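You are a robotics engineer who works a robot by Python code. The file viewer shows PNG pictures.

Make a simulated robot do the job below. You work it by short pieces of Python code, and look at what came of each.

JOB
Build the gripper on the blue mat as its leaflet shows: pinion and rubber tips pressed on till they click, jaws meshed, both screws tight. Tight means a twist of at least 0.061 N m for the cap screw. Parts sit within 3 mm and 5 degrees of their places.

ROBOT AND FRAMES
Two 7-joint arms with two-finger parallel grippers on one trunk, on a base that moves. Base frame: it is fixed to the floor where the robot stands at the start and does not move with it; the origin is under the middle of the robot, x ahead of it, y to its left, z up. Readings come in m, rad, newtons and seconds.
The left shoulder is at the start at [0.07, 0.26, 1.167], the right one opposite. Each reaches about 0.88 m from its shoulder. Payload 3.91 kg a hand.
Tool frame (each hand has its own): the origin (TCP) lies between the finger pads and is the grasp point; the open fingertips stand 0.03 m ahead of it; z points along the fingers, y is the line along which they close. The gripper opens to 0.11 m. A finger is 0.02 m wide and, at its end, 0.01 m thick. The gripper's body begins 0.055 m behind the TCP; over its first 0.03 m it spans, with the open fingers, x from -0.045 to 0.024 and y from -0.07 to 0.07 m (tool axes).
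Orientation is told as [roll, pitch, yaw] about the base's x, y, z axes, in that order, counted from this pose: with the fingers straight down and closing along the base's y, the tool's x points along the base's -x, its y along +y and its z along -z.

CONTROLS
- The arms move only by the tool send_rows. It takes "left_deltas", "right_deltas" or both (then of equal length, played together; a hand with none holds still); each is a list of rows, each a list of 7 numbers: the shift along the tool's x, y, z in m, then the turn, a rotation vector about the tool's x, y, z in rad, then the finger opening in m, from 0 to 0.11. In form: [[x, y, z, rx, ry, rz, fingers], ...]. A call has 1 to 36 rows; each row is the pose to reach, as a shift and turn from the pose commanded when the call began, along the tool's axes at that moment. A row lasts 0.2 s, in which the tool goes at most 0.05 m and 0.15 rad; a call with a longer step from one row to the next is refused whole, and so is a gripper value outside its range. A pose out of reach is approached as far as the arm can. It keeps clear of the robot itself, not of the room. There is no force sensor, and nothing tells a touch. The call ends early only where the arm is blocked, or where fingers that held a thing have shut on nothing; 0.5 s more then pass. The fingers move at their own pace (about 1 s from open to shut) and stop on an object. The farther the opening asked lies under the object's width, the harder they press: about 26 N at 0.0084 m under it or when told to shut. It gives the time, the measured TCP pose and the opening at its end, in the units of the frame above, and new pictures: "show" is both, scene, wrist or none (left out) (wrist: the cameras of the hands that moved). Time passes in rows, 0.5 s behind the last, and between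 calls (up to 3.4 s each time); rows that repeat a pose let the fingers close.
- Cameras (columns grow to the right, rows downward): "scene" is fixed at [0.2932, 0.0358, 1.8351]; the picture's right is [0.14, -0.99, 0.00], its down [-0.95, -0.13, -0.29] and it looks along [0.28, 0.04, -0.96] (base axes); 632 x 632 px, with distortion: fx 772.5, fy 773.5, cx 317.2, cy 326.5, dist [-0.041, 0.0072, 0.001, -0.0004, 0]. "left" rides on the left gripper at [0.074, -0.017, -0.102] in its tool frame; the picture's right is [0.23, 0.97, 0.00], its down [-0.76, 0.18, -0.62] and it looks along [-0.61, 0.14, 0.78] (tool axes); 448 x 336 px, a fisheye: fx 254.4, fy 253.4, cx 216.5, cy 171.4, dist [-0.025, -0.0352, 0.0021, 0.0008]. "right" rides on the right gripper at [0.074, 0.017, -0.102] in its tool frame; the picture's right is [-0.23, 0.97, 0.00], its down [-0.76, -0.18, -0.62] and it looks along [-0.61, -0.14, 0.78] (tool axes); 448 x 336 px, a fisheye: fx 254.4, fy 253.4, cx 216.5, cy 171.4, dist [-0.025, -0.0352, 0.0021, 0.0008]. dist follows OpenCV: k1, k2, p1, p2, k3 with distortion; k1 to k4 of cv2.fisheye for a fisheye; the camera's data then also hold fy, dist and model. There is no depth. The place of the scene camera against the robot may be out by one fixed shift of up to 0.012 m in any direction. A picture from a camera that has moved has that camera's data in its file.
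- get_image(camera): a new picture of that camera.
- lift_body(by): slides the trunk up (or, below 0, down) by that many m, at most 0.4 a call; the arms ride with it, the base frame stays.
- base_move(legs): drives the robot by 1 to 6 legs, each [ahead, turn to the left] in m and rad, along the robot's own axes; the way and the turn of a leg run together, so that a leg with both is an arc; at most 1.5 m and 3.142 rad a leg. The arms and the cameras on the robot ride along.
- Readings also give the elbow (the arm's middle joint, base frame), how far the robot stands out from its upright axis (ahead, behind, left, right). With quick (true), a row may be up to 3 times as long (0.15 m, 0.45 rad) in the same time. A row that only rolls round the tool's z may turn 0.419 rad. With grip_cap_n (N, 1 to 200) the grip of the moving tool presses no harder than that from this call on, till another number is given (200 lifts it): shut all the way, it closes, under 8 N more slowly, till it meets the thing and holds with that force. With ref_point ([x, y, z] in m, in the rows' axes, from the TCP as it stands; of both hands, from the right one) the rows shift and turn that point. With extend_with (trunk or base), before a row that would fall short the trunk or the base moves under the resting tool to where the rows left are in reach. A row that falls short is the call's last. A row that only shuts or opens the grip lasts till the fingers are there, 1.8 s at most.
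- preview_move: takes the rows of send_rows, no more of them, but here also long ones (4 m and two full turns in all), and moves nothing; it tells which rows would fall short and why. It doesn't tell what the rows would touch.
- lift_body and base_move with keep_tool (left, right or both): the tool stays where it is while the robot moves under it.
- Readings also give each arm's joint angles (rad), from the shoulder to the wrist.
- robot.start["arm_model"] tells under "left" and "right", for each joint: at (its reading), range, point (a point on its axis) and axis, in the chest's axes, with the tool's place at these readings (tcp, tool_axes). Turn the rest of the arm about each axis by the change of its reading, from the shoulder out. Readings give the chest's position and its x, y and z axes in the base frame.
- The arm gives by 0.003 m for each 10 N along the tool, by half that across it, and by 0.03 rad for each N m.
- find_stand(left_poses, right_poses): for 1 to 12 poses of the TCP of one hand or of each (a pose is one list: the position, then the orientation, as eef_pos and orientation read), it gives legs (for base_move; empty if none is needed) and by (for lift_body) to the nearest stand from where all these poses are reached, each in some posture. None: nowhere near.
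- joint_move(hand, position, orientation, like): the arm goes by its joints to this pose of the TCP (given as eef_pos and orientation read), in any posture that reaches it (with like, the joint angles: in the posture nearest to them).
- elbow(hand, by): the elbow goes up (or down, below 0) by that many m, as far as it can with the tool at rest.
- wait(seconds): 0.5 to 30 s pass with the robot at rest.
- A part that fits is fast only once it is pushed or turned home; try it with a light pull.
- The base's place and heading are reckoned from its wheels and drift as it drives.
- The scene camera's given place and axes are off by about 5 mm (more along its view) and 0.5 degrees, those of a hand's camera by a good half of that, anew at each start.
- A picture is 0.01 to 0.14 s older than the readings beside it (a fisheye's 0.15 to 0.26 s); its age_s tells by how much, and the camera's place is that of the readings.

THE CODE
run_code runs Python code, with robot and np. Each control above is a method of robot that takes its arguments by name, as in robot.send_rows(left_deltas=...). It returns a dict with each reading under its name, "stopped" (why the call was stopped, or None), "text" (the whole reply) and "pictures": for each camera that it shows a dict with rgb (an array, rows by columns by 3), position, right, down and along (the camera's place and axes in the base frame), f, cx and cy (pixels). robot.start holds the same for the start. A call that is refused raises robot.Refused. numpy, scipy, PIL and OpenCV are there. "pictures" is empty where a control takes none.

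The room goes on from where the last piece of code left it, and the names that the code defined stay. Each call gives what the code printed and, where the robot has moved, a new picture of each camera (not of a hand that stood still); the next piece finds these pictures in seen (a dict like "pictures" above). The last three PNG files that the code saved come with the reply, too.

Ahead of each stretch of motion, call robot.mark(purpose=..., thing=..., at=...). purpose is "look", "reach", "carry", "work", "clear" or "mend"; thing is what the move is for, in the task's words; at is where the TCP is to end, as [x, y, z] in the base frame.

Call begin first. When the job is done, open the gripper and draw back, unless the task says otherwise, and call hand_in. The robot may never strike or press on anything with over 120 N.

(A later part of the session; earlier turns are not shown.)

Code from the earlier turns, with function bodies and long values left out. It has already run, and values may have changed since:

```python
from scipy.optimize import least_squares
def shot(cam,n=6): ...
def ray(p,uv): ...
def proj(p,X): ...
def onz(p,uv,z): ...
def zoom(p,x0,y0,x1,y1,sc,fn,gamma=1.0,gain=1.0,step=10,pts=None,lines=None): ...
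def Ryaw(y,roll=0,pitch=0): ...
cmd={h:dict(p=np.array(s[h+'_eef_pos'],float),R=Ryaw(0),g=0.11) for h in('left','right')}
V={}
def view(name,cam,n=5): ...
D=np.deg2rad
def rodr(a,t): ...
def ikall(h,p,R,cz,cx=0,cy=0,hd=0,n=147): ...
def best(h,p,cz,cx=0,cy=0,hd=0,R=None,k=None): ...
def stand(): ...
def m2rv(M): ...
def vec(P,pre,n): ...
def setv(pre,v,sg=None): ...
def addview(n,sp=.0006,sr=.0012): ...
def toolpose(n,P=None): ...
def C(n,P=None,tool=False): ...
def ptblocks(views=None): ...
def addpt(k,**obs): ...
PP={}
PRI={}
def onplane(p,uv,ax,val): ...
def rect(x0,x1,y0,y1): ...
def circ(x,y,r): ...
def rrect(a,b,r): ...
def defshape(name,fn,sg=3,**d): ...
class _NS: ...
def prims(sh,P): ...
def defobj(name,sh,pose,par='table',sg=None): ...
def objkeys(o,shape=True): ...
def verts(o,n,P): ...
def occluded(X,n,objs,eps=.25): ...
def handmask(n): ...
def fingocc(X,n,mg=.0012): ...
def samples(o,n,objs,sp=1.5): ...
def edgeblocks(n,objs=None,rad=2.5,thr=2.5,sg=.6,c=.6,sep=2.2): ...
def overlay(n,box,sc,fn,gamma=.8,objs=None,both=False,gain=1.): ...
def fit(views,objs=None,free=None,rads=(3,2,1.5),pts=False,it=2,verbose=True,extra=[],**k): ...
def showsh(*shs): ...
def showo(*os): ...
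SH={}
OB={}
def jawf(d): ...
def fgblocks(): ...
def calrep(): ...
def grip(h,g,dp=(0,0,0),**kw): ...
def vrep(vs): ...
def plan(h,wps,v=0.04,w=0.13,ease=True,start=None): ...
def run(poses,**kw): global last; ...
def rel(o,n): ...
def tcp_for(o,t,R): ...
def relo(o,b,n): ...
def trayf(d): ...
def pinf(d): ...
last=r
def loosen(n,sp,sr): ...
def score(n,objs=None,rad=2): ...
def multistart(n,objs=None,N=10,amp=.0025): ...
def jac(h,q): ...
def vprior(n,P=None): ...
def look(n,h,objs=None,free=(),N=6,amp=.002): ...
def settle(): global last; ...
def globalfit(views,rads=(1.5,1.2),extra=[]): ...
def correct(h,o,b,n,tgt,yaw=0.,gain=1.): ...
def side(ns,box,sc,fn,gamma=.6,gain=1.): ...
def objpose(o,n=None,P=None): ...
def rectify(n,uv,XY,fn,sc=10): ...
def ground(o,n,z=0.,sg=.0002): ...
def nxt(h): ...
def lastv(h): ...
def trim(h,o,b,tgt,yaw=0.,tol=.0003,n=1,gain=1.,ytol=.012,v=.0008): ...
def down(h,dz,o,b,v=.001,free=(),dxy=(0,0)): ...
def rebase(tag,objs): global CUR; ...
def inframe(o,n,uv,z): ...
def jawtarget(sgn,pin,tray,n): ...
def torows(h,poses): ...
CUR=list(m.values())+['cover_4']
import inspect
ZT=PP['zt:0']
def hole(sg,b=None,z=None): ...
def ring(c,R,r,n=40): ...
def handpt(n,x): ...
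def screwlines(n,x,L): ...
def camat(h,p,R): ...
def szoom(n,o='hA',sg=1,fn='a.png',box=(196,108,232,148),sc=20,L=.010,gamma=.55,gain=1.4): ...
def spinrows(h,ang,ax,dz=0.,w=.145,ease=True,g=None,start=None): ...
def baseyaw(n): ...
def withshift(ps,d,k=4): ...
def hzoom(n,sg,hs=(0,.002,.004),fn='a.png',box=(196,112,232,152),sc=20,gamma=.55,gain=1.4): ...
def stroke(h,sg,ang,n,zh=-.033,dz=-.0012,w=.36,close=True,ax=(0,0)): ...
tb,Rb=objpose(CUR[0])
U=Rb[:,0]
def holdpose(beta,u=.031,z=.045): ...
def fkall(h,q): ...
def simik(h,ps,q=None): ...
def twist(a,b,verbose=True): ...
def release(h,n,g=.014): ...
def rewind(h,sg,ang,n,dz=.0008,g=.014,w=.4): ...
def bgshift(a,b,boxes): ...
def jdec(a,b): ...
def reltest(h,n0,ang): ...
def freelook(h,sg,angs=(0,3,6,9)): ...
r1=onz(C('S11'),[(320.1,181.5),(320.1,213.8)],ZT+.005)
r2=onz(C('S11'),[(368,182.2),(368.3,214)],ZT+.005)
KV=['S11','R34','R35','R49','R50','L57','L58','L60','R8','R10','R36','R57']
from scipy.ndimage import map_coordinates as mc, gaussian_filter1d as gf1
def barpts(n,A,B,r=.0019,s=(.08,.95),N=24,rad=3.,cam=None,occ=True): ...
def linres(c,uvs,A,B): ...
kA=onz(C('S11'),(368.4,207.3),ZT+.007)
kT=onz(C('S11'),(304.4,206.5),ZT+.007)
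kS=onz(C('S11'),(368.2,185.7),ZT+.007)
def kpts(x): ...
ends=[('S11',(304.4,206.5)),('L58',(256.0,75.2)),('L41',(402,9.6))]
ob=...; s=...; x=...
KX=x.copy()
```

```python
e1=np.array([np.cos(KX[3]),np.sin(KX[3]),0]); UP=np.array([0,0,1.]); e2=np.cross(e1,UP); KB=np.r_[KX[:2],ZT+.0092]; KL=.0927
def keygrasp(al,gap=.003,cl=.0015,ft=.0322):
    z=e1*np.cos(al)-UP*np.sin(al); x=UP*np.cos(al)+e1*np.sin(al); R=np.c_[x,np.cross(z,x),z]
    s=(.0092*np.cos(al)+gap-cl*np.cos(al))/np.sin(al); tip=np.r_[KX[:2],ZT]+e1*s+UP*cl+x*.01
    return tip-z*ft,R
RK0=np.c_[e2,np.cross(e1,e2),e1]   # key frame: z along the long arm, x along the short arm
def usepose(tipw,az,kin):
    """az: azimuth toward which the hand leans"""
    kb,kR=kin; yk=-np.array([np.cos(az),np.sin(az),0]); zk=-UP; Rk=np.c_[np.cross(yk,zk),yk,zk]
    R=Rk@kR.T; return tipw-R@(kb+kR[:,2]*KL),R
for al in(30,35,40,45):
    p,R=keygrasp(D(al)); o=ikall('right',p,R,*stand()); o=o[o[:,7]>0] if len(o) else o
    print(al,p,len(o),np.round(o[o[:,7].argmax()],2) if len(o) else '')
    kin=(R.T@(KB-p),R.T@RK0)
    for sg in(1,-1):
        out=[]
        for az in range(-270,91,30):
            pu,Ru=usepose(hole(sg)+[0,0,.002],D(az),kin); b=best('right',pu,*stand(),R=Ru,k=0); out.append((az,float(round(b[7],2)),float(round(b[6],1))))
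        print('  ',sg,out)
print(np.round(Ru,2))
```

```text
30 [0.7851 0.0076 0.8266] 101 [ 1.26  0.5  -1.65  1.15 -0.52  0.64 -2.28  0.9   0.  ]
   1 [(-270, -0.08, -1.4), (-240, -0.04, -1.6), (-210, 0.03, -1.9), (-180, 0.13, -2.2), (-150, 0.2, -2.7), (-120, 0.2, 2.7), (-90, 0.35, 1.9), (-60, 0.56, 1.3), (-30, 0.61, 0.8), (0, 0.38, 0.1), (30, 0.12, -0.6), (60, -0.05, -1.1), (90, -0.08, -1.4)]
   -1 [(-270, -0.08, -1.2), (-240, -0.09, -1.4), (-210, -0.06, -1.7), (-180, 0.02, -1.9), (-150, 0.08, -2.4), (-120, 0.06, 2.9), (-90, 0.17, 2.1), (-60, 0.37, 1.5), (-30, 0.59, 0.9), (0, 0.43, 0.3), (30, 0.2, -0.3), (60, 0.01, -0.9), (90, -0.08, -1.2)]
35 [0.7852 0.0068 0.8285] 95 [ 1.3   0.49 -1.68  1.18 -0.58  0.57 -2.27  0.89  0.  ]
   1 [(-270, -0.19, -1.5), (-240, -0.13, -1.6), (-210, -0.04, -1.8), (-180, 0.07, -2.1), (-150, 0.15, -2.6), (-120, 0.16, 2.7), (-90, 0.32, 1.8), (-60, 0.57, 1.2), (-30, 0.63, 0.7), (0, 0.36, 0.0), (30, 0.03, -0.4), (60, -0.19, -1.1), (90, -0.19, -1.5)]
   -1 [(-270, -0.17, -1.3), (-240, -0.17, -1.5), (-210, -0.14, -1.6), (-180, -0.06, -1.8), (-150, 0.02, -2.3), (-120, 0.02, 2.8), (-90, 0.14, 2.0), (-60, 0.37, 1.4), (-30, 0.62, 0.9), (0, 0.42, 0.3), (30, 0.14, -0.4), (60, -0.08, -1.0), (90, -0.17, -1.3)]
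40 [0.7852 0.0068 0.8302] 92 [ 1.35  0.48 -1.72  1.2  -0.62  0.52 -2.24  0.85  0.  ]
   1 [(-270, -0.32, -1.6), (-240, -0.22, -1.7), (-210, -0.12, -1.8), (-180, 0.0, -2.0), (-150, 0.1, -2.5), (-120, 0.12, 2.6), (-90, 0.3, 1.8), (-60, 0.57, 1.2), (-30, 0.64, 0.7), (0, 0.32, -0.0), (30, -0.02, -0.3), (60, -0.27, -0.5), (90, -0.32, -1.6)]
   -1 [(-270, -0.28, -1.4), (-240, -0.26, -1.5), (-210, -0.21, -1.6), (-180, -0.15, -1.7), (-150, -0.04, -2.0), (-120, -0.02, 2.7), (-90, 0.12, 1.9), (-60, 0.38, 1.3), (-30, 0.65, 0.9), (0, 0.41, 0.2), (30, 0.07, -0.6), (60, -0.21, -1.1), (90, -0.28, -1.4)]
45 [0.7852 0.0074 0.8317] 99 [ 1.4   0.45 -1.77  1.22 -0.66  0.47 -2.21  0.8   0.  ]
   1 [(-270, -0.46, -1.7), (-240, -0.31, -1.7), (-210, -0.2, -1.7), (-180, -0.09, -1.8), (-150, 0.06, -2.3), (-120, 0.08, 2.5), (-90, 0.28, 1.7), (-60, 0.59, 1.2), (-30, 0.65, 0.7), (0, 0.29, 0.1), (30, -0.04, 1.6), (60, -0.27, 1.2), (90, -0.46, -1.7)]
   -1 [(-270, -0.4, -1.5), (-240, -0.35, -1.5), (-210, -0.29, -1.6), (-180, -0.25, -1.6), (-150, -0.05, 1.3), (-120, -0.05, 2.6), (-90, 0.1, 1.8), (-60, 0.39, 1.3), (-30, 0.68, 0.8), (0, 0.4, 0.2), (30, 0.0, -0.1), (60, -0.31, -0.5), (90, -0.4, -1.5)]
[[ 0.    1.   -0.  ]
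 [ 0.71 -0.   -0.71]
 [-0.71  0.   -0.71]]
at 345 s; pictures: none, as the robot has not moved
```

```python
pK,RK=keygrasp(D(30)); cr=cmd['right']; cl=cmd['left']
Rz_=lambda a:rodr([0,0,1],a)
pr=plan('right',[(cr['p']+U*.04+[0,0,.008],None,None),((0.60,-0.04,0.89),Rz_(D(4))@cr['R']@Rz_(-D(85)),.04),((0.75,-0.015,0.875),RK@Rz_(D(8)),.016),(pK+[0,0,.028],RK,.014),(pK+[0,0,.013],None,None)],v=.035,w=.146)
tL=objpose('tipL')[0]; YL=D(-76.6+270)
pl=plan('left',[(cl['p']+[0,0,.012],None,None),(cl['p']+[-.002,.004,.058],Ryaw(D(2)),None),((0.58,0.20,0.96),Ryaw(D(90)),.026),((tL[0]-.01,tL[1]-.005,0.91),Ryaw(YL-D(3)),.03),((tL[0],tL[1],0.872),Ryaw(YL),None)],v=.035,w=.146)
print(len(pr),len(pl)); n_=max(len(pr),len(pl)); pr2=pr+[pr[-1]]*(n_-len(pr)); pl2=pl+[pl[-1]]*(n_-len(pl))
HP=np.array([[.099,.017,-.102],[.1,.017,-.17],[.024,.062,-.055],[.024,-.062,-.055],[-.024,.062,-.055],[-.024,-.062,-.055],[-.045,.02,-.055],[-.045,-.02,-.055],[-.05,0,-.1],[-.01,0,.032]])
nl=np.array([.984,.177,0])
def leafd(X): return ((np.array([.801,.289,0])-X)@nl)*.866+(X[:,2]-ZT)*.5
for ps in(pr2,pl2):
    print('z',np.round(np.min([(p+HP@R.T)[:,2] for p,R,g in ps],0),3)); print('leaflet',np.round(np.min([leafd(p+HP@R.T) for p,R,g in ps],0),3))
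print('apart',np.round([np.linalg.norm((a[0]+HP@a[1].T)[:,None]-(b[0]+HP@b[1].T)[None],axis=2).min() for a,b in zip(pr2,pl2)],2))
for q,P_,e in simik('right',pr2)[::4]: print(np.round(q,2),'elbow',np.round(P_[3],2),'j5',np.round(P_[4],2),round(e,4))
r=robot.preview_move(left_deltas=torows('left',pl2),right_deltas=torows('right',pr2)); print(r['text'][:600])
# the gripper's side opposite the camera, from the scene picture
zoom(V['S11'],320,300,480,425,8,'a.png',gamma=.7,lines=[np.array([cr['p']+cr['R']@np.array(v) for v in[(-.045,.02,-.055),(-.045,-.02,-.055),(-.045,-.02,-.085),(-.045,.02,-.085),(-.045,.02,-.055)]]),(np.array([cr['p']+cr['R']@np.array(v) for v in[(-.024,.057,-.055),(-.024,-.057,-.055),(-.024,-.057,-.11),(-.024,.057,-.11),(-.024,.057,-.055)]]),(255,0,255))])
```

```text
28 29
z [0.832 0.865 0.854 0.873 0.846 0.846 0.828 0.828 0.846 0.815]
leaflet [0.132 0.152 0.049 0.156 0.029 0.136 0.057 0.091 0.085 0.063]
z [0.974 1.042 0.927 0.927 0.927 0.927 0.927 0.927 0.972 0.84 ]
leaflet [0.078 0.111 0.117 0.123 0.158 0.164 0.179 0.181 0.206 0.106]
apart [0.05 0.08 0.1  0.11 0.12 0.13 0.14 0.14 0.15 0.17 0.18 0.18 0.18 0.18 0.18 0.18 0.19 0.2  0.21 0.22 0.22 0.22 0.22 0.22 0.23 0.23 0.22 0.22 0.22]
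[ 1.26  0.82 -1.93  2.28 -0.12 -0.29  1.11] elbow [ 0.56 -0.45  1.07] j5 [ 0.55 -0.23  0.99] 0.0
[ 1.31  0.92 -1.93  2.27 -0.14 -0.16  0.71] elbow [ 0.54 -0.48  1.09] j5 [ 0.56 -0.26  1.  ] 0.0
[ 1.36  0.92 -1.93  2.2  -0.17 -0.05  0.18] elbow [ 0.54 -0.48  1.1 ] j5 [ 0.58 -0.27  1.01] 0.0
[ 1.42  0.92 -1.95  2.13 -0.19  0.05 -0.35] elbow [ 0.55 -0.48  1.12] j5 [ 0.6  -0.27  1.02] 0.0
[ 1.46  0.83 -1.97  1.92 -0.17  0.24 -0.89] elbow [ 0.57 -0.45  1.12] j5 [ 0.65 -0.26  1.02] 0.0
[ 1.5   0.72 -2.04  1.68 -0.12  0.43 -1.41] elbow [ 0.59 -0.42  1.13] j5 [ 0.7  -0.25  1.02] 0.0
[ 1.5   0.53 -2.12  1.33 -0.02  0.64 -1.86] elbow [ 0.62 -0.35  1.13] j5 [ 0.76 -0.21  1.  ] 0.0
[ 1.45  0.48 -2.13  1.23  0.01  0.68 -1.9 ] elbow [ 0.62 -0.34  1.11] j5 [ 0.77 -0.21  0.98] 0.0
every row is in reach
at 345 s; pictures: scene, a.png
```

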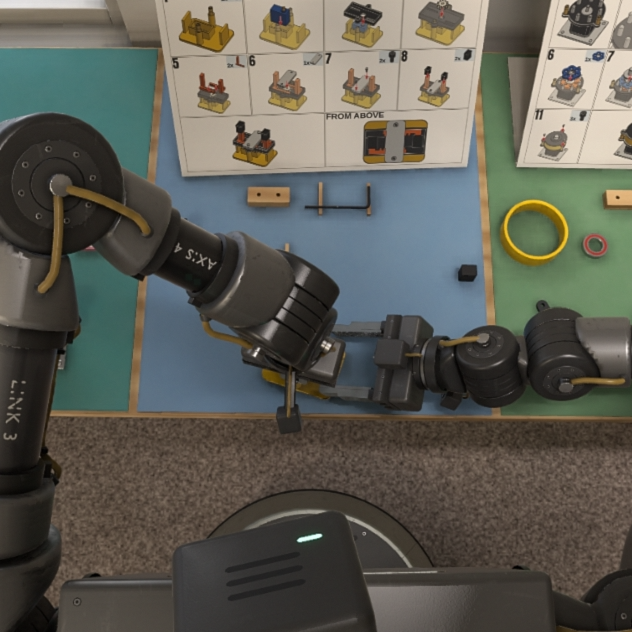

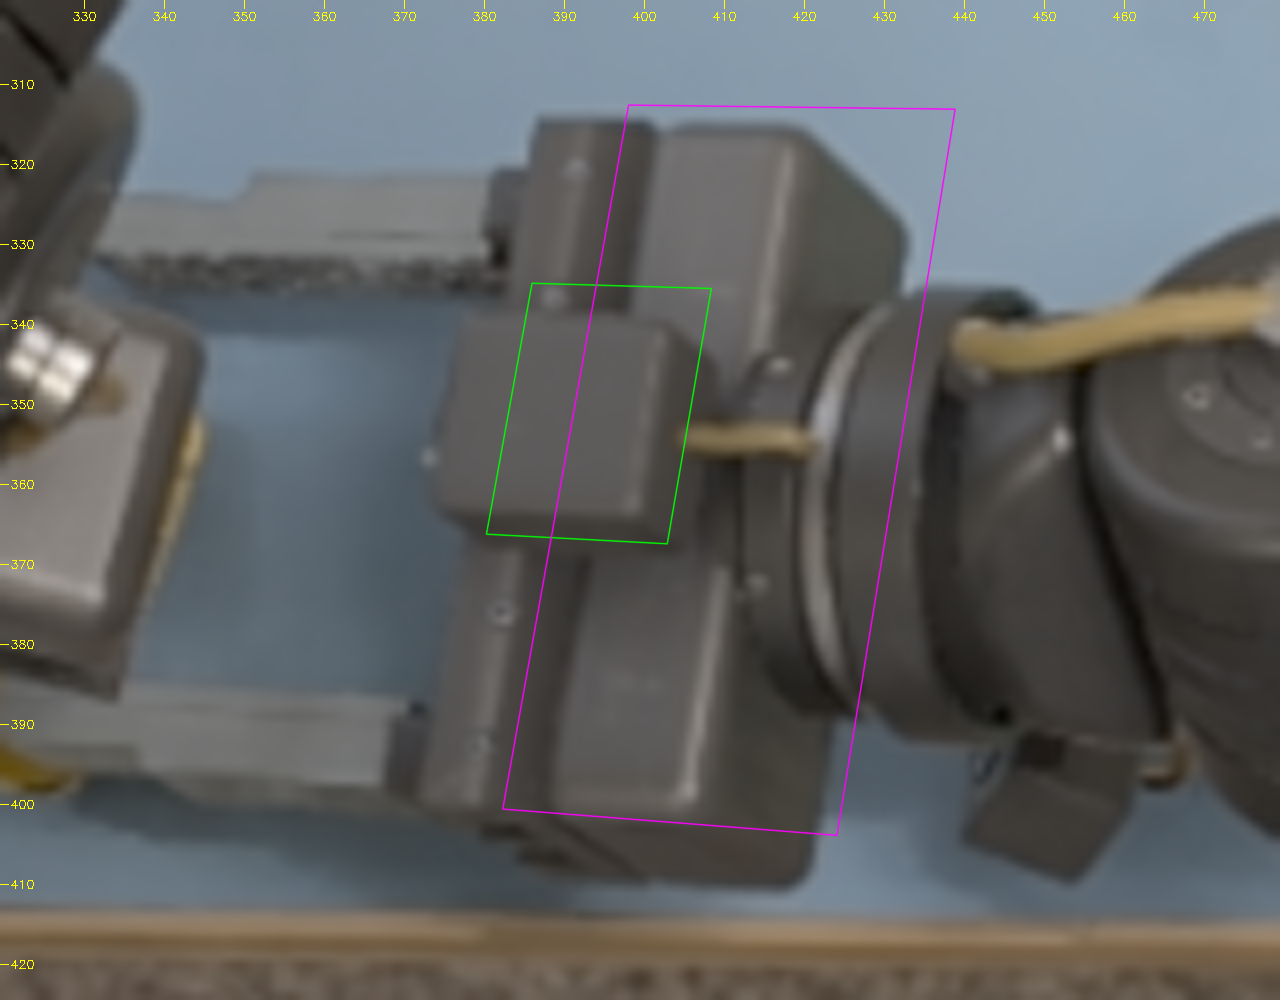

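```python
robot.mark(purpose='reach',thing='hex key (right hand) and first rubber tip (left hand)',at=[float(x) for x in pK])
run({'left':pl2,'right':pr2}); settle(); print(last['right_elbow'])
m=nxt('right'); look(m,'right',objs=['rest1','rest2','block'],N=8)
def keylines(A,T_,S_,r=.002,c=None):
    L=[]
    for a,b in((A,T_),(A,S_)):
        w=np.cross(b-a,a-c['position']); w*=r/np.linalg.norm(w); s=np.linspace(0,1,12)[:,None]; L.append(np.vstack([a+s*(b-a)+w,(a+s*(b-a)-w)[::-1]]))
    return L
c=C(m); c['f32']=V[m]['f32']; zoom(c,150,20,300,190,6,'a.png',gamma=.7,lines=keylines(*kpts(KX),c=c))
n=nxt('left'); look(n,'left',objs=['tipL'],N=8); print(rel('tipL',n)*1e3)
overlay(n,(150,50,290,190),6,'b.png',both=True,gamma=.55)
```

```text
29 rows left t 350.9 pos [0.7138, 0.2705, 0.8722] ori [0.002, 0.001, -2.909] gap 0.0305 | err mm [0.14 0.54 0.2 ] mrad [-1.7 -1.4 -1.3] | stopped: None
   q [1.778, 0.262, -2.121, 1.407, -1.108, 0.274, -0.332] chest z 1.1658
29 rows right t 350.9 pos [0.7853, 0.0099, 0.8395] ori [0.0, 1.054, -1.449] gap 0.0145 | err mm [ 0.17  2.27 -0.07] mrad [ 6.8  0.8 -0.1] | stopped: None
   q [1.442, 0.483, -2.107, 1.227, -0.01, 0.675, -1.916] chest z 1.1658
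[0.6212, -0.333, 1.1076]
scores [377, 375, 375, 375, 374, 185, 185, 170]
R70/rest1 139 0.18; R70/rest2 77 0.36; R70/block 115 0.17
R70 tool [786.01   7.11 839.22] [ -0.16  60.26 -83.18] off [ 0.87 -0.53 -0.35  4.27  1.95 -0.46] prior [0.59 1.77 0.26 3.98 1.52 0.14]
scores [77, 77, 77, 77, 77, 76, 74, 42]
L87/tipL 88 0.43
L87 tool [712.64 270.89 870.25] [  -0.02    0.06 -166.56] off [-1.02  0.94 -1.75  0.59 -0.88  0.7 ] prior [-0.07  1.54  0.34  1.28 -1.57  0.99]
[  -0.7076    1.1754  -69.9349    0.3735   -0.991  1570.0478]
at 351 s; pictures: scene, right, left, a.png, b.png
```

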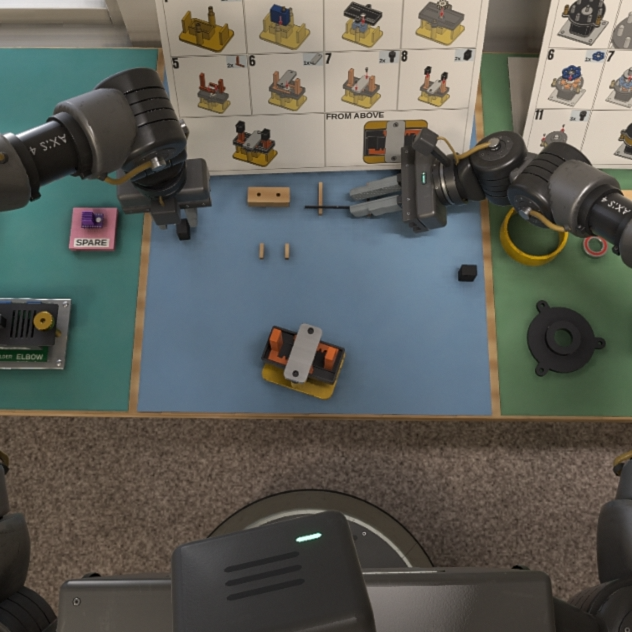

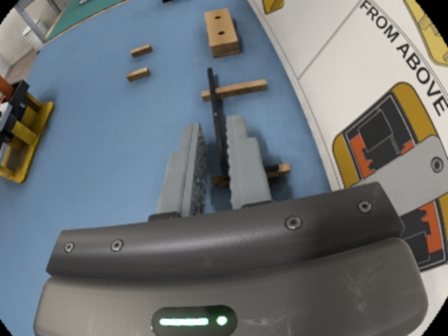

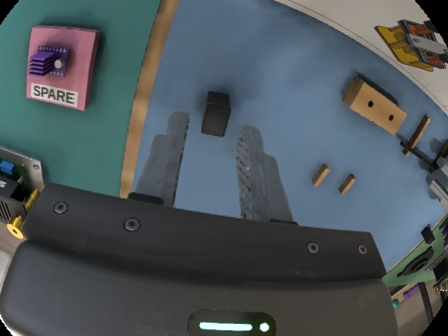

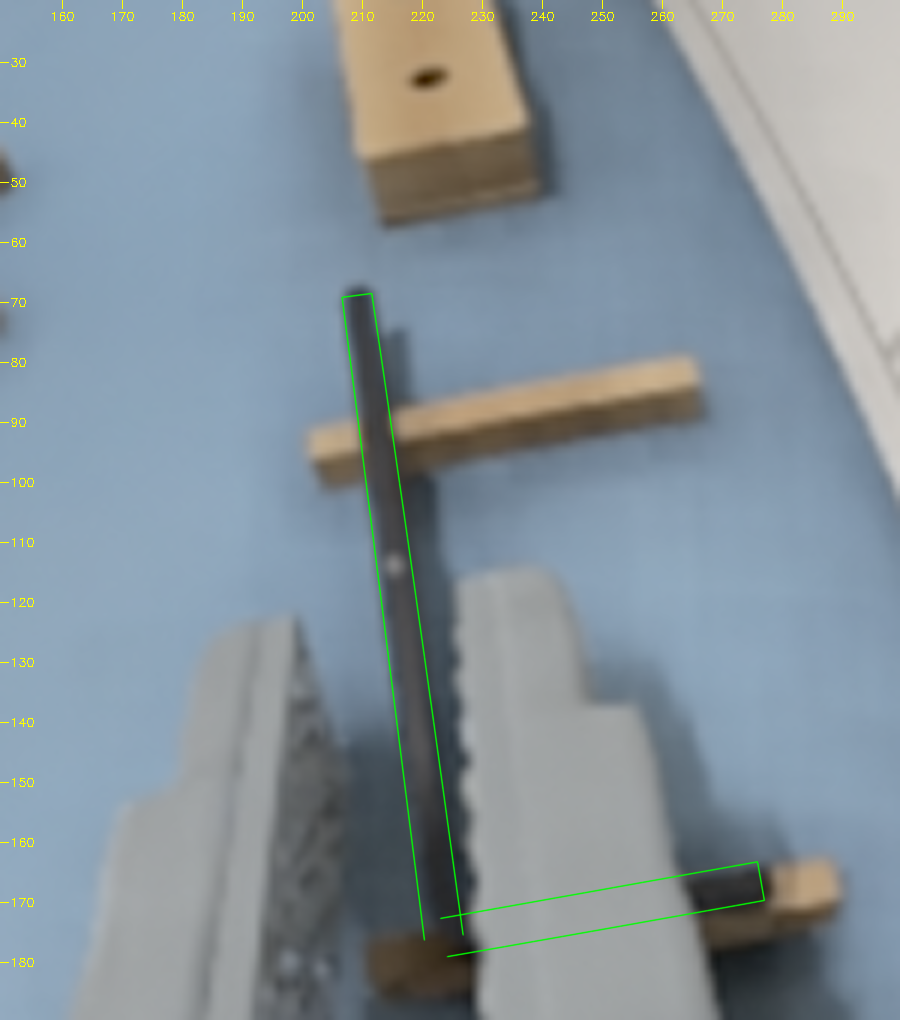

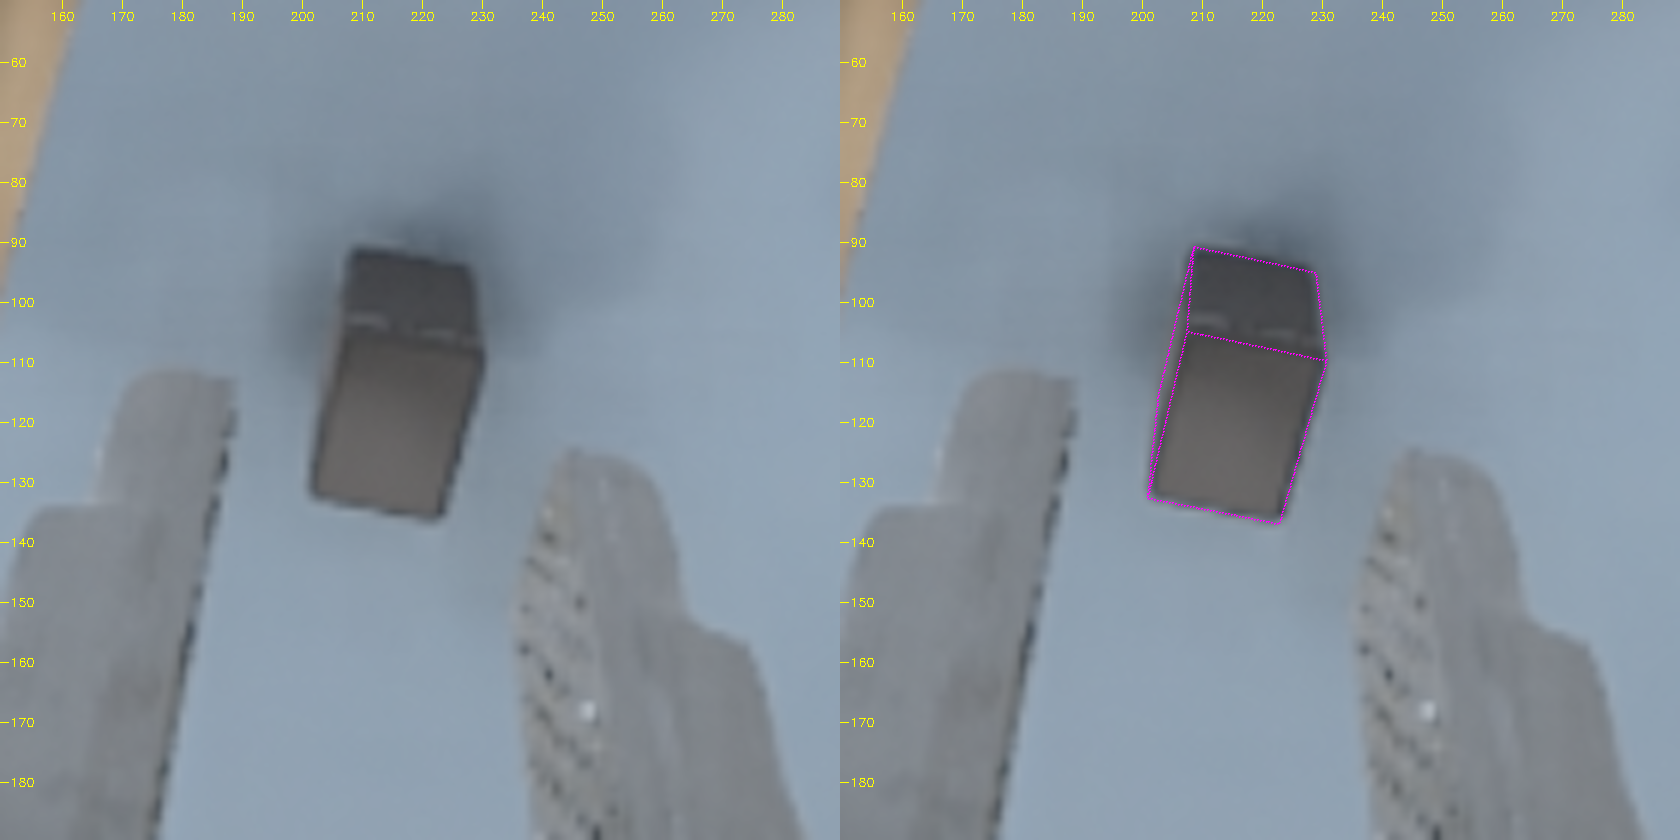

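```python
mp=rebase(6,CUR); COV=CUR[4]; print(CUR)
hp=objpose('cover_5')[0]+objpose('cover_5')[1]@np.array([-.03,0,0]); nb=hp+Rz_(-D(7.2))@(tb-hp)+[-.0007,.0022,0]
setv('o:'+CUR[0],[nb[0],nb[1],0,0,0,D(-100.6)],[.002,.002,1e-6,1e-6,1e-6,.02])
view('S12','scene',12); addview('S12'); V['S12']['objs']=CUR+['tipR','block','rest1']
V['R70']['objs']=V['R70']['objs']+CUR
fit(['S12'],objs=CUR,free=lambda k:k.startswith('o:'+CUR[0]),rads=(3,2,1.5,1.2)); showo(CUR[0])
overlay('S12',(250,315,360,405),8,'a.png',both=True)
V['L87']['objs']=['tipL','block','rest1']
setv('v:L87',vprior('L87'),[.0008]*3+[.002]*3)
TV=[n for n in V if {'tipL','tipR'}&set(V[n].get('objs',[]))]; print(TV)
for o in('tipL','tipR'):
    for i in(0,1): PRI[f'o:{o}:{i}']=(PP[f'o:{o}:{i}'],.002)
    PRI[f'o:{o}:5']=(PP[f'o:{o}:5'],.05)
fit(['L87'],free=lambda k:k.startswith(('v:L87','o:tipL')),rads=(3,2,1.5,1.2)); showo('tipL'); print(vec(PP,'v:L87',6)*1e3,rel('tipL','L87')*1e3)
fit(TV,objs=['tipL','tipR'],free=lambda k:k.startswith(('o:tip','s:tip')),rads=(2,1.5,1.2)); showo('tipL','tipR'); showsh('tip'); print(rel('tipL','L87')*1e3)
overlay('L87',(185,75,250,150),12,'b.png',both=True,gamma=.55)
zoom(V['R70'],0,60,70,195,8,'c.png',gamma=.7)
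```

```text
['base_6', 'tray_6', 'jawP_6', 'jawQ_6', 'cover_6']
S12/base_6 161 0.28; S12/tray_6 244 0.22; S12/jawP_6 85 0.16; S12/jawQ_6 52 0.30; S12/cover_6 129 0.14
base_6 [544.31  73.2    0.  ] deg [  -0.     -0.   -100.69] sd [0.06 0.05 0.   0.   0.   1.6 ]
['S0', 'L0', 'L1', 'R1', 'R2', 'R7', 'R8', 'R10', 'R18', 'L3', 'L28', 'R22', 'R33', 'R34', 'R35', 'R36', 'L87', 'S12']
L87/tipL 75 0.22; L87/block 183 0.17; L87/rest1 98 0.11
tipL [712.95 269.21   0.  ] deg [  0.     0.   -75.68] sd [ 0.26  0.21  0.    0.    0.   11.26]
[-0.2673  1.2007  1.1143  1.7418 -2.6083  1.7282] [   1.1021    1.8713  -72.7987    1.0874   -2.9419 1585.1561]
S0/tipL 49 0.25; S0/tipR 53 0.15; L0/tipL 46 0.17; L1/tipL 52 0.18; R1/tipR 52 0.38; R2/tipR 53 0.15; R7/tipL 57 0.20; R8/tipL 53 0.08; R10/tipL 53 0.12; R18/tipR 58 0.20; L3/tipL 24 0.50; L28/tipL 37 0.11; L28/tipR 33 0.07; R22/tipL 14 0.08; R34/tipL 13 0.51; R35/tipL 16 0.43; R36/tipL 71 0.15; R36/tipR 61 0.43; L87/tipL 75 0.54; S12/tipR 53 0.10
tipL [713.54 269.82   0.  ] deg [  0.     0.   -76.04] sd [0.06 0.06 0.   0.   0.   6.3 ]
tipR [ 702.26 -137.42    0.  ] deg [0.   0.   5.46] sd [0.07 0.09 0.   0.   0.   9.73]
tip {'a': 7.52, 'b': 10.38, 'h': 25.64}
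[   0.384     1.4171  -72.8013    1.0874   -2.9419 1578.8264]
at 351 s; pictures: a.png, b.png, c.png
```

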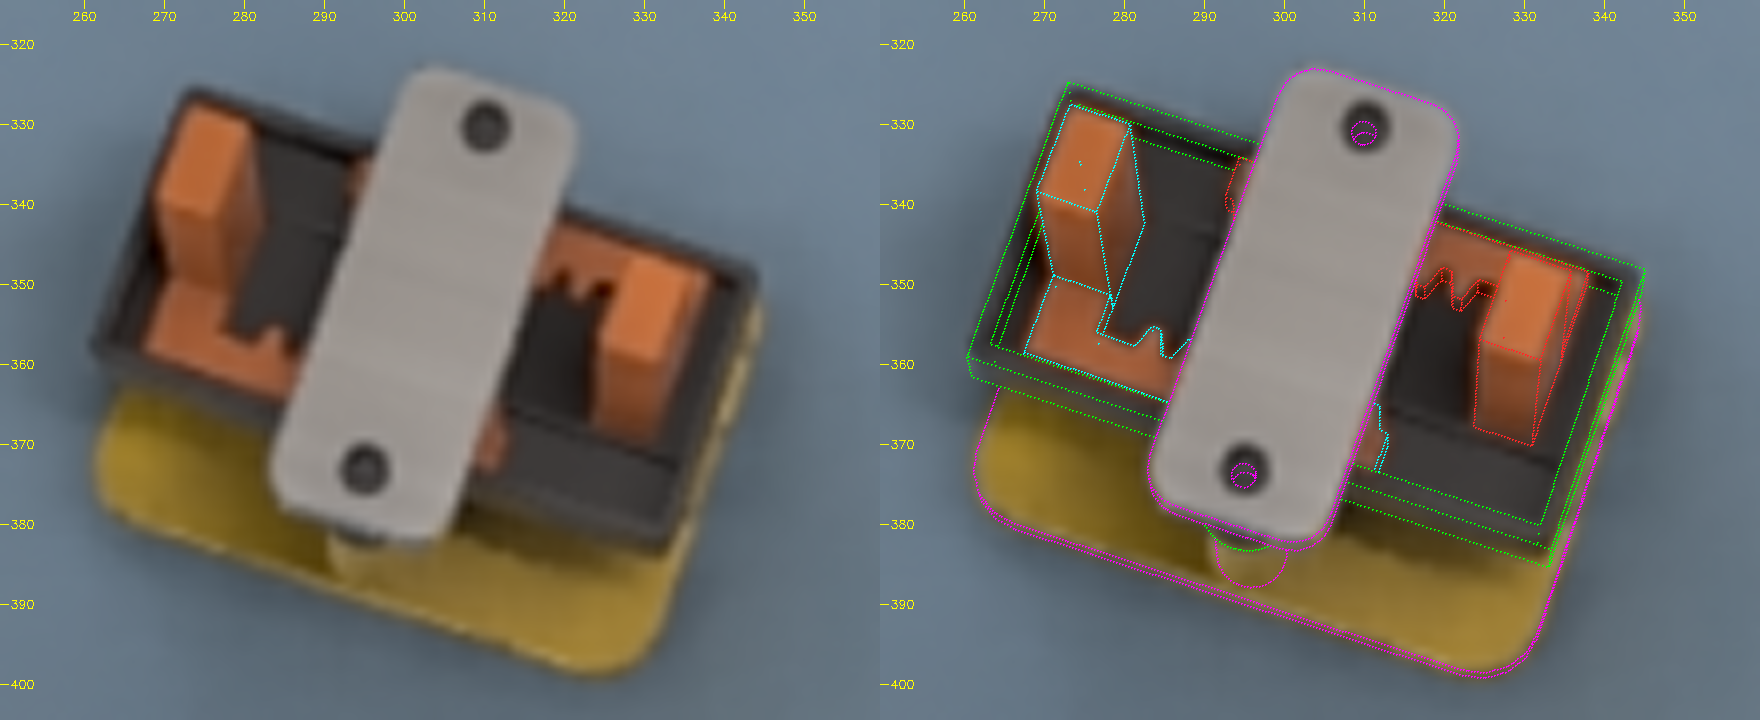

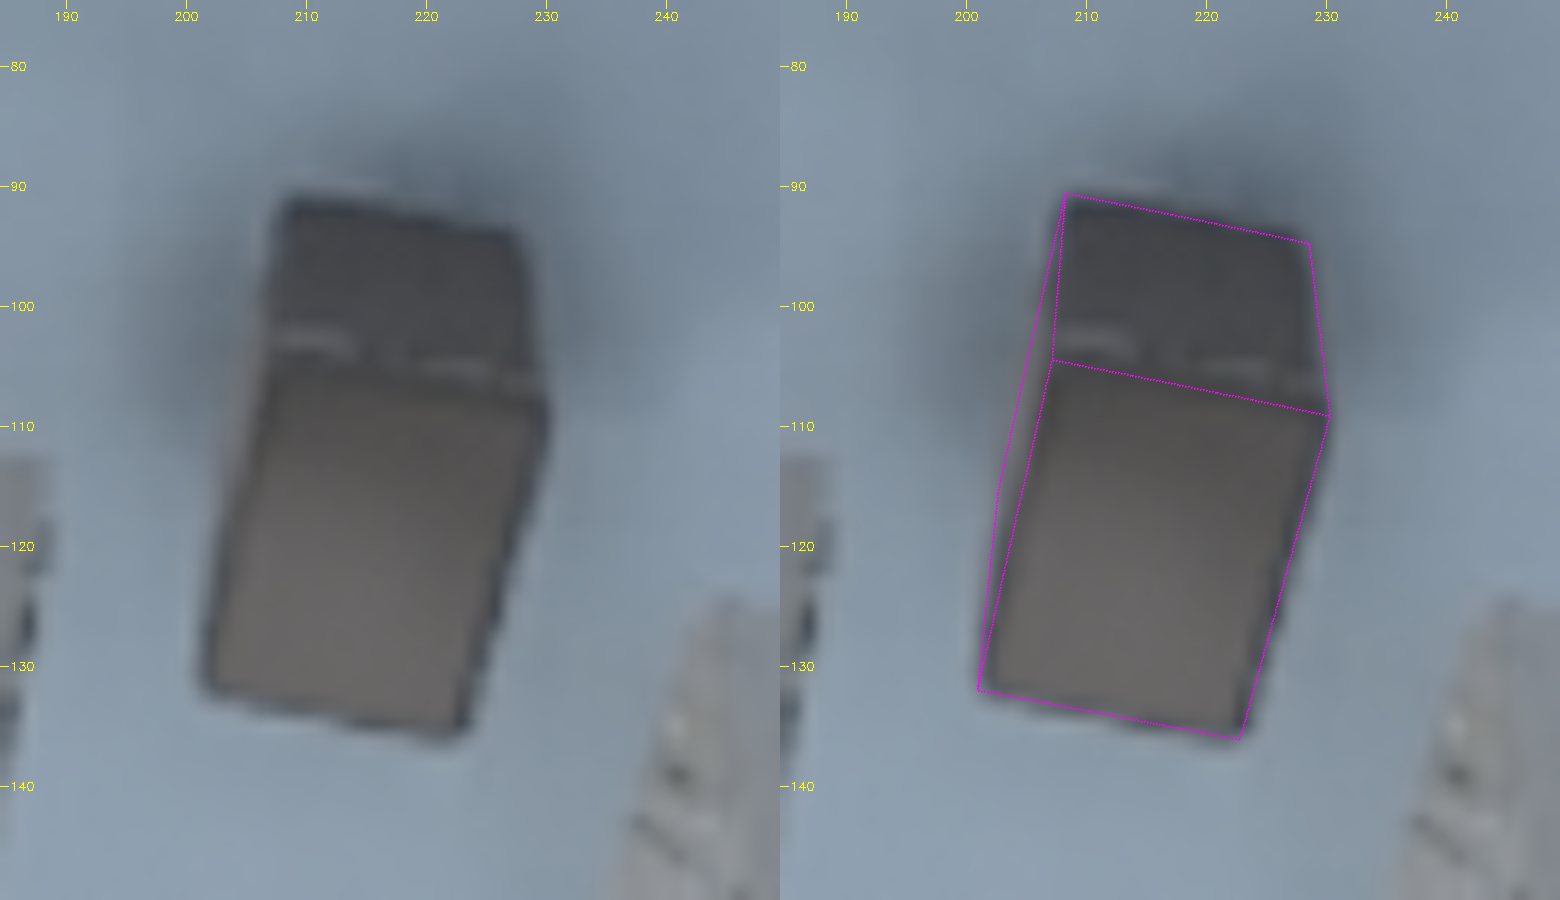

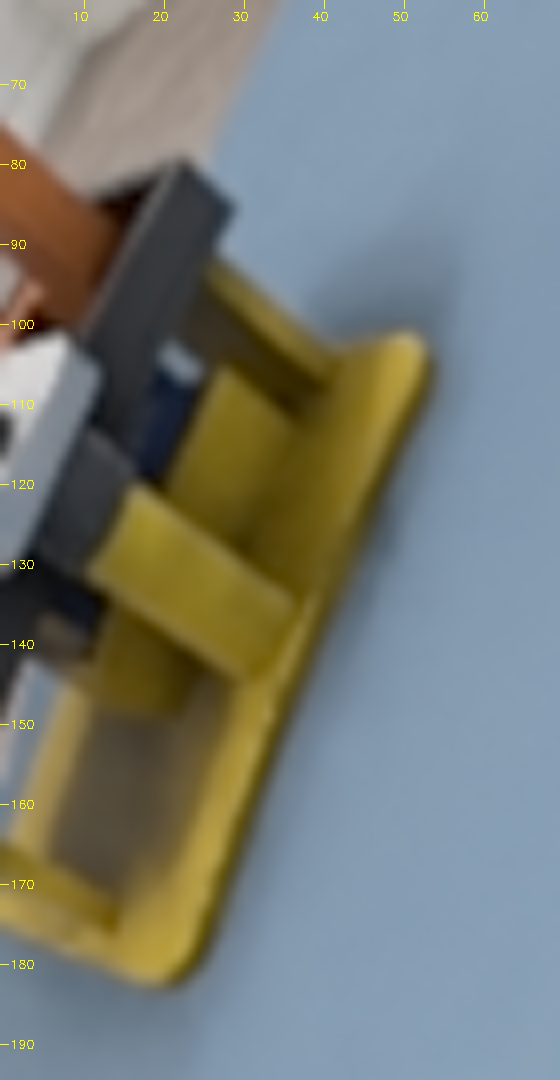

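```python
t,R=toolpose('R70'); dR=pK+[0,0,.0004]-t
t,R=toolpose('L87'); tl=np.array([.7131,.2694,ZT]); dL=tl+[0,0,.0375]-t
run({'right':plan('right',[(cmd['right']['p']+dR,None,.013)],v=.0035),'left':plan('left',[(cmd['left']['p']+dL,Ryaw(YL+D(.7)),.026)],v=.010)}); settle()
m=nxt('right'); look(m,'right',objs=['rest1','rest2','block'],N=6,amp=.0015); print(np.round(RK0.T@(pK-toolpose(m)[0])*1e3,2),m2rv(RK@toolpose(m)[1].T)*1e3)
c=C(m); c['f32']=V[m]['f32']; zoom(c,150,20,300,190,6,'a.png',gamma=.7,lines=keylines(*kpts(KX),c=c))
n=nxt('left'); look(n,'left',objs=['block','rest1','tipL'],free=['tipL'],N=6,amp=.0015); print(rel('tipL',n)*1e3)
overlay(n,(170,80,270,180),8,'b.png',both=True,gamma=.55)
p=shot('scene',9); zoom(p,300,160,420,235,12,'c.png',gamma=.7)
```

```text
7 rows right t 353.0 pos [0.7855, 0.009, 0.8271] ori [0.0, 1.054, -1.449] gap 0.0145 | err mm [ 1.24  0.84 -0.22] mrad [ 6.8  0.8 -0.1] | stopped: None
   q [1.415, 0.473, -2.107, 1.199, 0.0, 0.684, -1.929] chest z 1.166
7 rows left t 353.0 pos [0.7141, 0.267, 0.8373] ori [0.0, 0.002, -2.899] gap 0.0277 | err mm [ 0.73 -1.2   0.6 ] mrad [ 0.5 -1.9 -3.5] | stopped: None
   q [1.723, 0.237, -2.162, 1.37, -1.049, 0.25, -0.323] chest z 1.166
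scores [383, 383, 379, 377, 185, 179]
R71/rest1 149 0.20; R71/rest2 83 0.39; R71/block 98 0.18
R71 tool [785.6    6.73 826.61] [  0.    60.32 -83.05] off [ 1.34 -1.43 -0.71  5.46  0.65 -0.62] prior [ 0.96  0.24 -0.58  4.58  0.09  0.07]
[-0.35  0.04  0.95] [-5.4627 -0.6485  0.6247]
scores [314, 314, 314, 314, 242, 241]
L88/block 166 0.22; L88/rest1 94 0.14; L88/tipL 117 0.41
L88 tool [713.95 268.17 836.56] [   0.1     0.16 -165.97] off [ 0.58 -0.02 -0.14 -0.99 -3.14 -1.16] prior [ 0.27  0.3   0.56  1.57 -2.13 -2.04]
tipL [713.96 269.34   0.  ] deg [  0.     0.   -76.99] sd [0.25 0.22 0.   0.   0.   7.38]
[  -0.1888   -1.188   -36.2491   -1.7193   -2.8036 1553.0031]
at 354 s; pictures: scene, right, left, a.png, b.png, c.png
```

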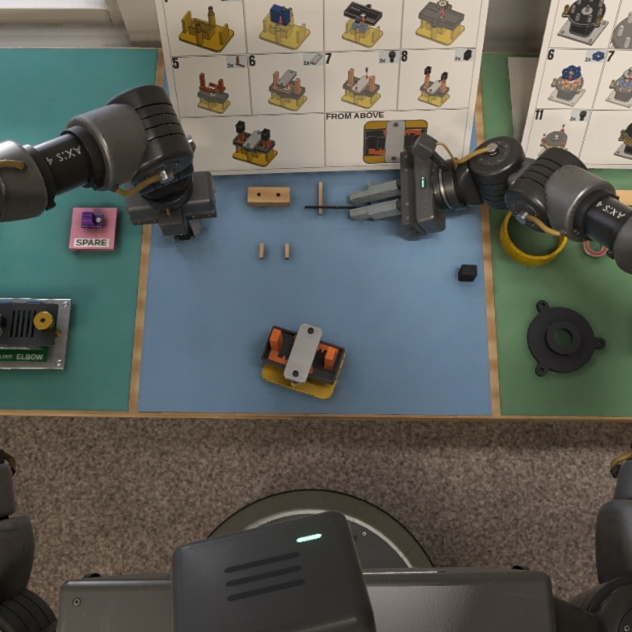

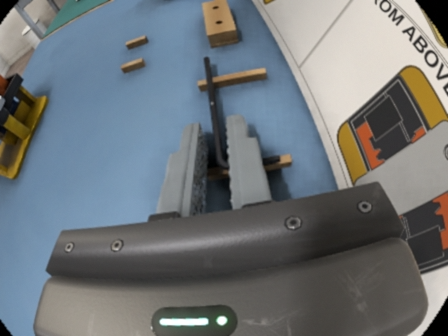

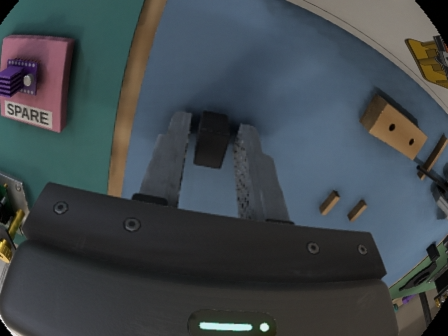

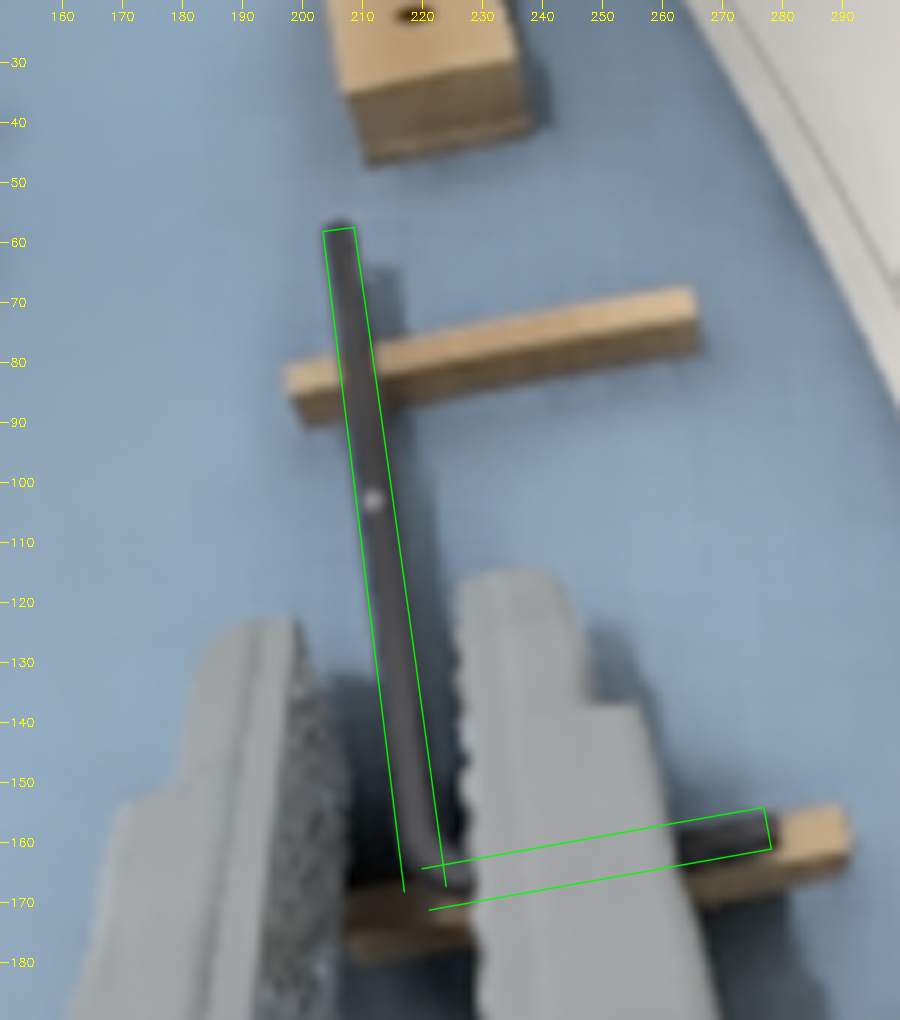

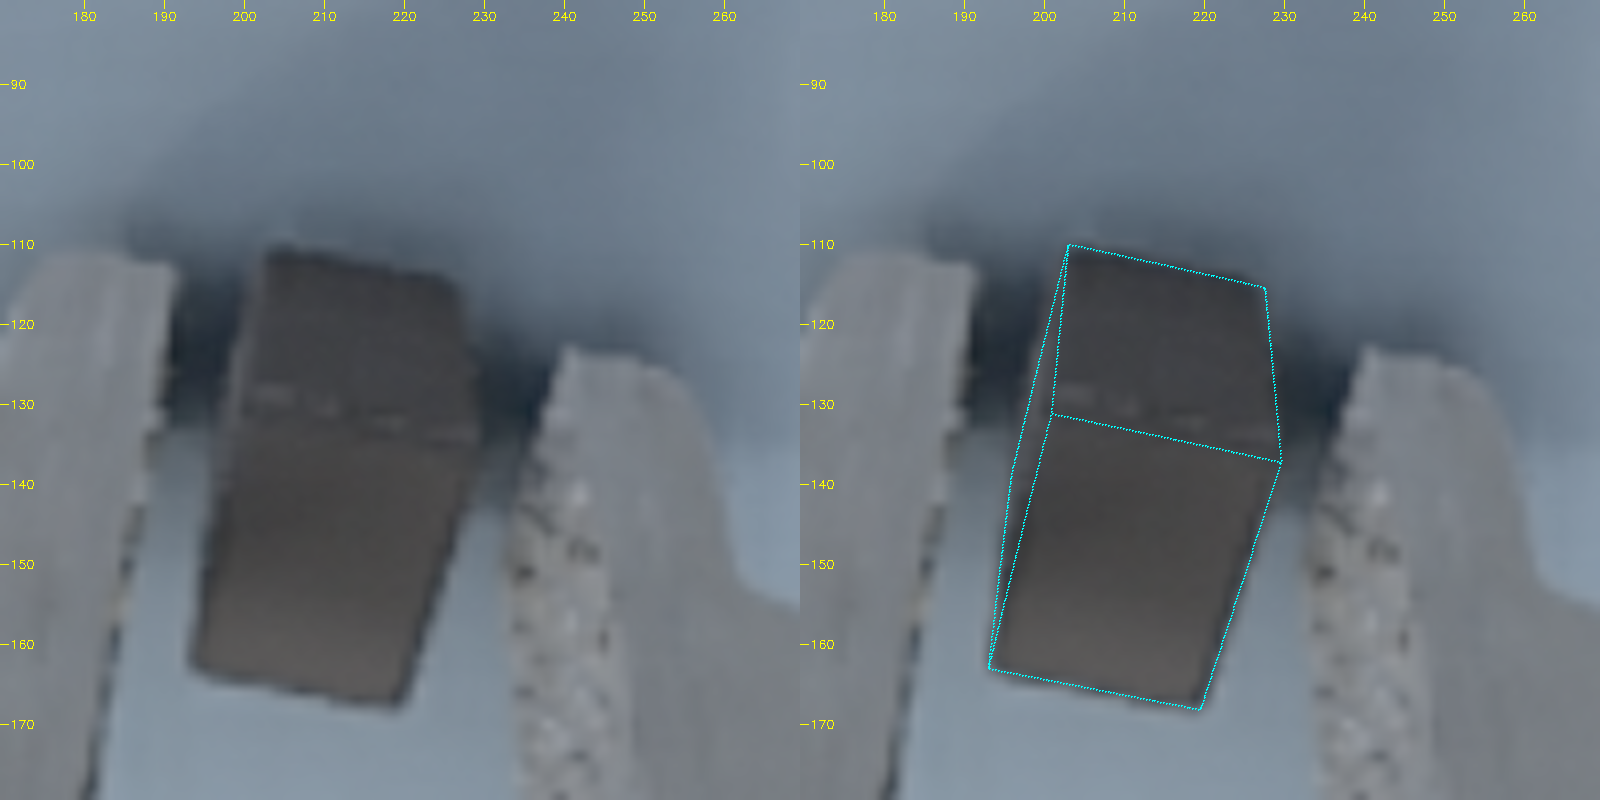

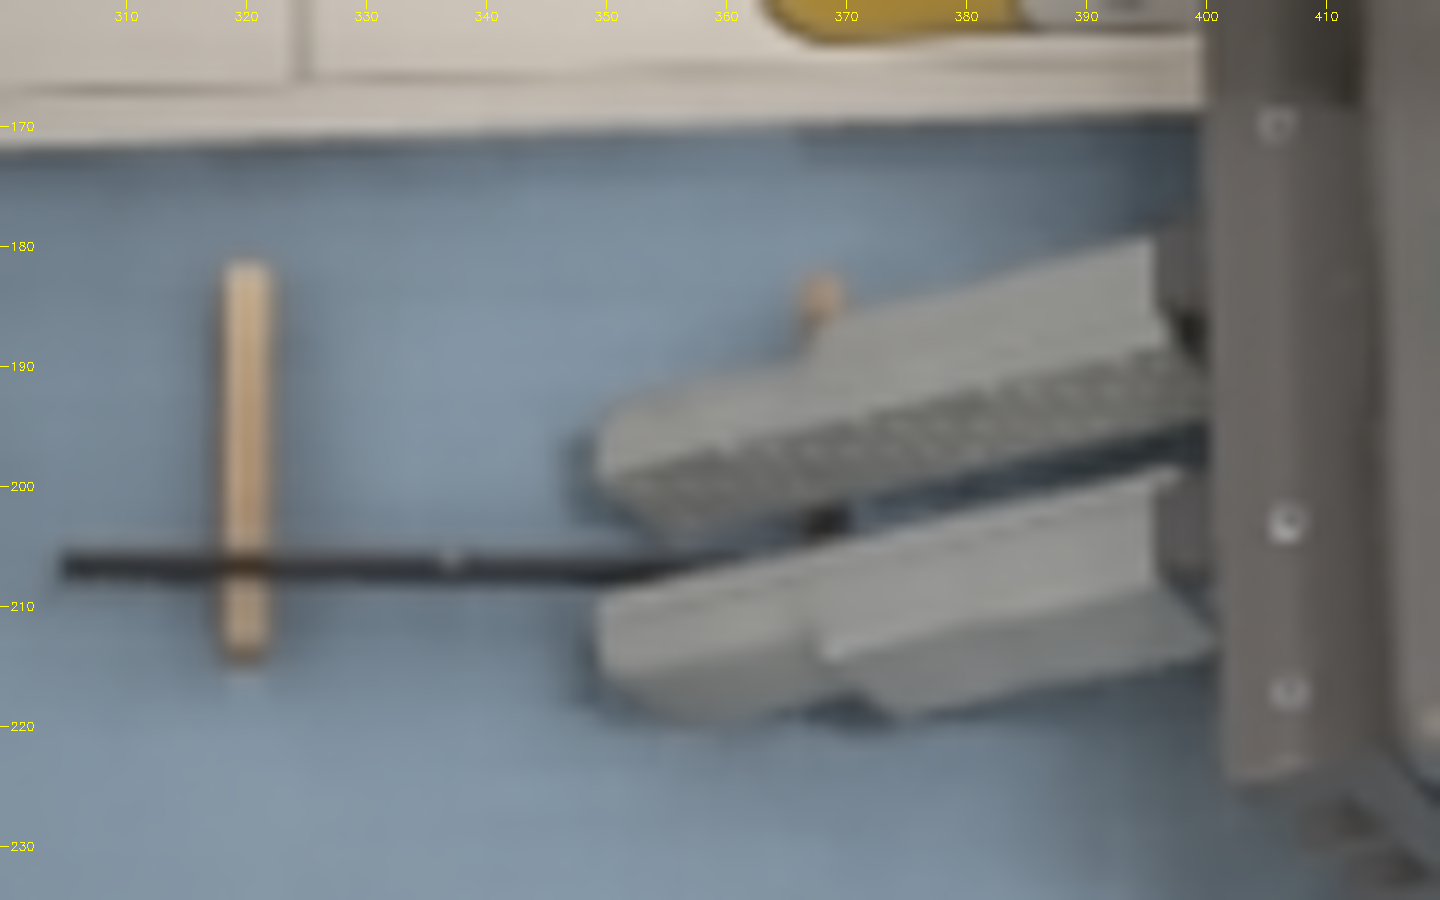

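```python
cl,cr=cmd['left'],cmd['right']; dR=e1*.0018-e2*.0002+UP*.0002; dL=np.array([0,.0008,0])
run({'left':[(cl['p']+dL,cl['R'],cl['g'])]*2+[(cl['p']+dL,cl['R'],0.)],'right':[(cr['p']+dR*.9,cr['R'],cr['g']),(cr['p']+dR,cr['R'],cr['g']),(cr['p']+dR,cr['R'],0.)]}); settle()
m=nxt('right'); look(m,'right',objs=['rest1','rest2','block'],N=6,amp=.0015); print(np.round(RK0.T@(pK-toolpose(m)[0])*1e3,2),m2rv(RK@toolpose(m)[1].T)*1e3)
c=C(m); c['f32']=V[m]['f32']; zoom(c,150,20,300,190,6,'a.png',gamma=.7,lines=keylines(*kpts(KX),c=c))
n=nxt('left'); look(n,'left',objs=['block','rest1','tipL'],free=['tipL'],N=6,amp=.0015); print(rel('tipL',n)*1e3)
overlay(n,(170,80,270,180),8,'b.png',both=True,gamma=.55)
KGRIP=dict(cmd['right']); print(m,n)
```

```text
3 rows left t 354.7 pos [0.7139, 0.2691, 0.8374] ori [0.0, 0.002, -2.898] gap 0.0152 | err mm [0.53 0.1  0.7 ] mrad [ 0.5 -1.9 -2.5] | stopped: None
   q [1.723, 0.241, -2.164, 1.37, -1.047, 0.25, -0.325] chest z 1.1659
3 rows right t 354.7 pos [0.7846, 0.0111, 0.8279] ori [-0.004, 1.05, -1.452] gap 0.0033 | err mm [0.76 1.17 0.38] mrad [2.5 2.3 0.4] | stopped: None
   q [1.417, 0.471, -2.105, 1.204, -0.002, 0.677, -1.927] chest z 1.1659
scores [406, 399, 282, 278, 272, 266]
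R72/rest1 149 0.18; R72/rest2 82 0.24; R72/block 104 0.15
R72 tool [784.5    9.45 827.16] [ -0.13  60.22 -83.13] off [ 0.66 -0.48 -0.35  3.69  1.56 -0.12] prior [ 0.35  1.09  0.29  3.09  1.5  -0.02]
[ 0.41  0.59 -1.88] [-3.6884 -1.5562  0.1205]
scores [296, 296, 296, 296, 296, 296]
L89/block 145 0.18; L89/rest1 91 0.18; L89/tipL 41 0.50
L89 tool [713.86 270.1  836.9 ] [  -0.05    0.09 -166.02] off [ 0.49  1.1   0.21  1.2  -1.38 -2.08] prior [ 0.29  0.64  0.32  1.69 -1.85 -2.02]
tipL [713.98 270.34   0.  ] deg [  0.     0.   -77.65] sd [ 0.29  0.4   0.    0.    0.   22.41]
[  -0.1179   -0.1755  -36.5946    0.8318   -1.6351 1542.2695]
R72 L89
at 355 s; pictures: scene, right, left, a.png, b.png
```

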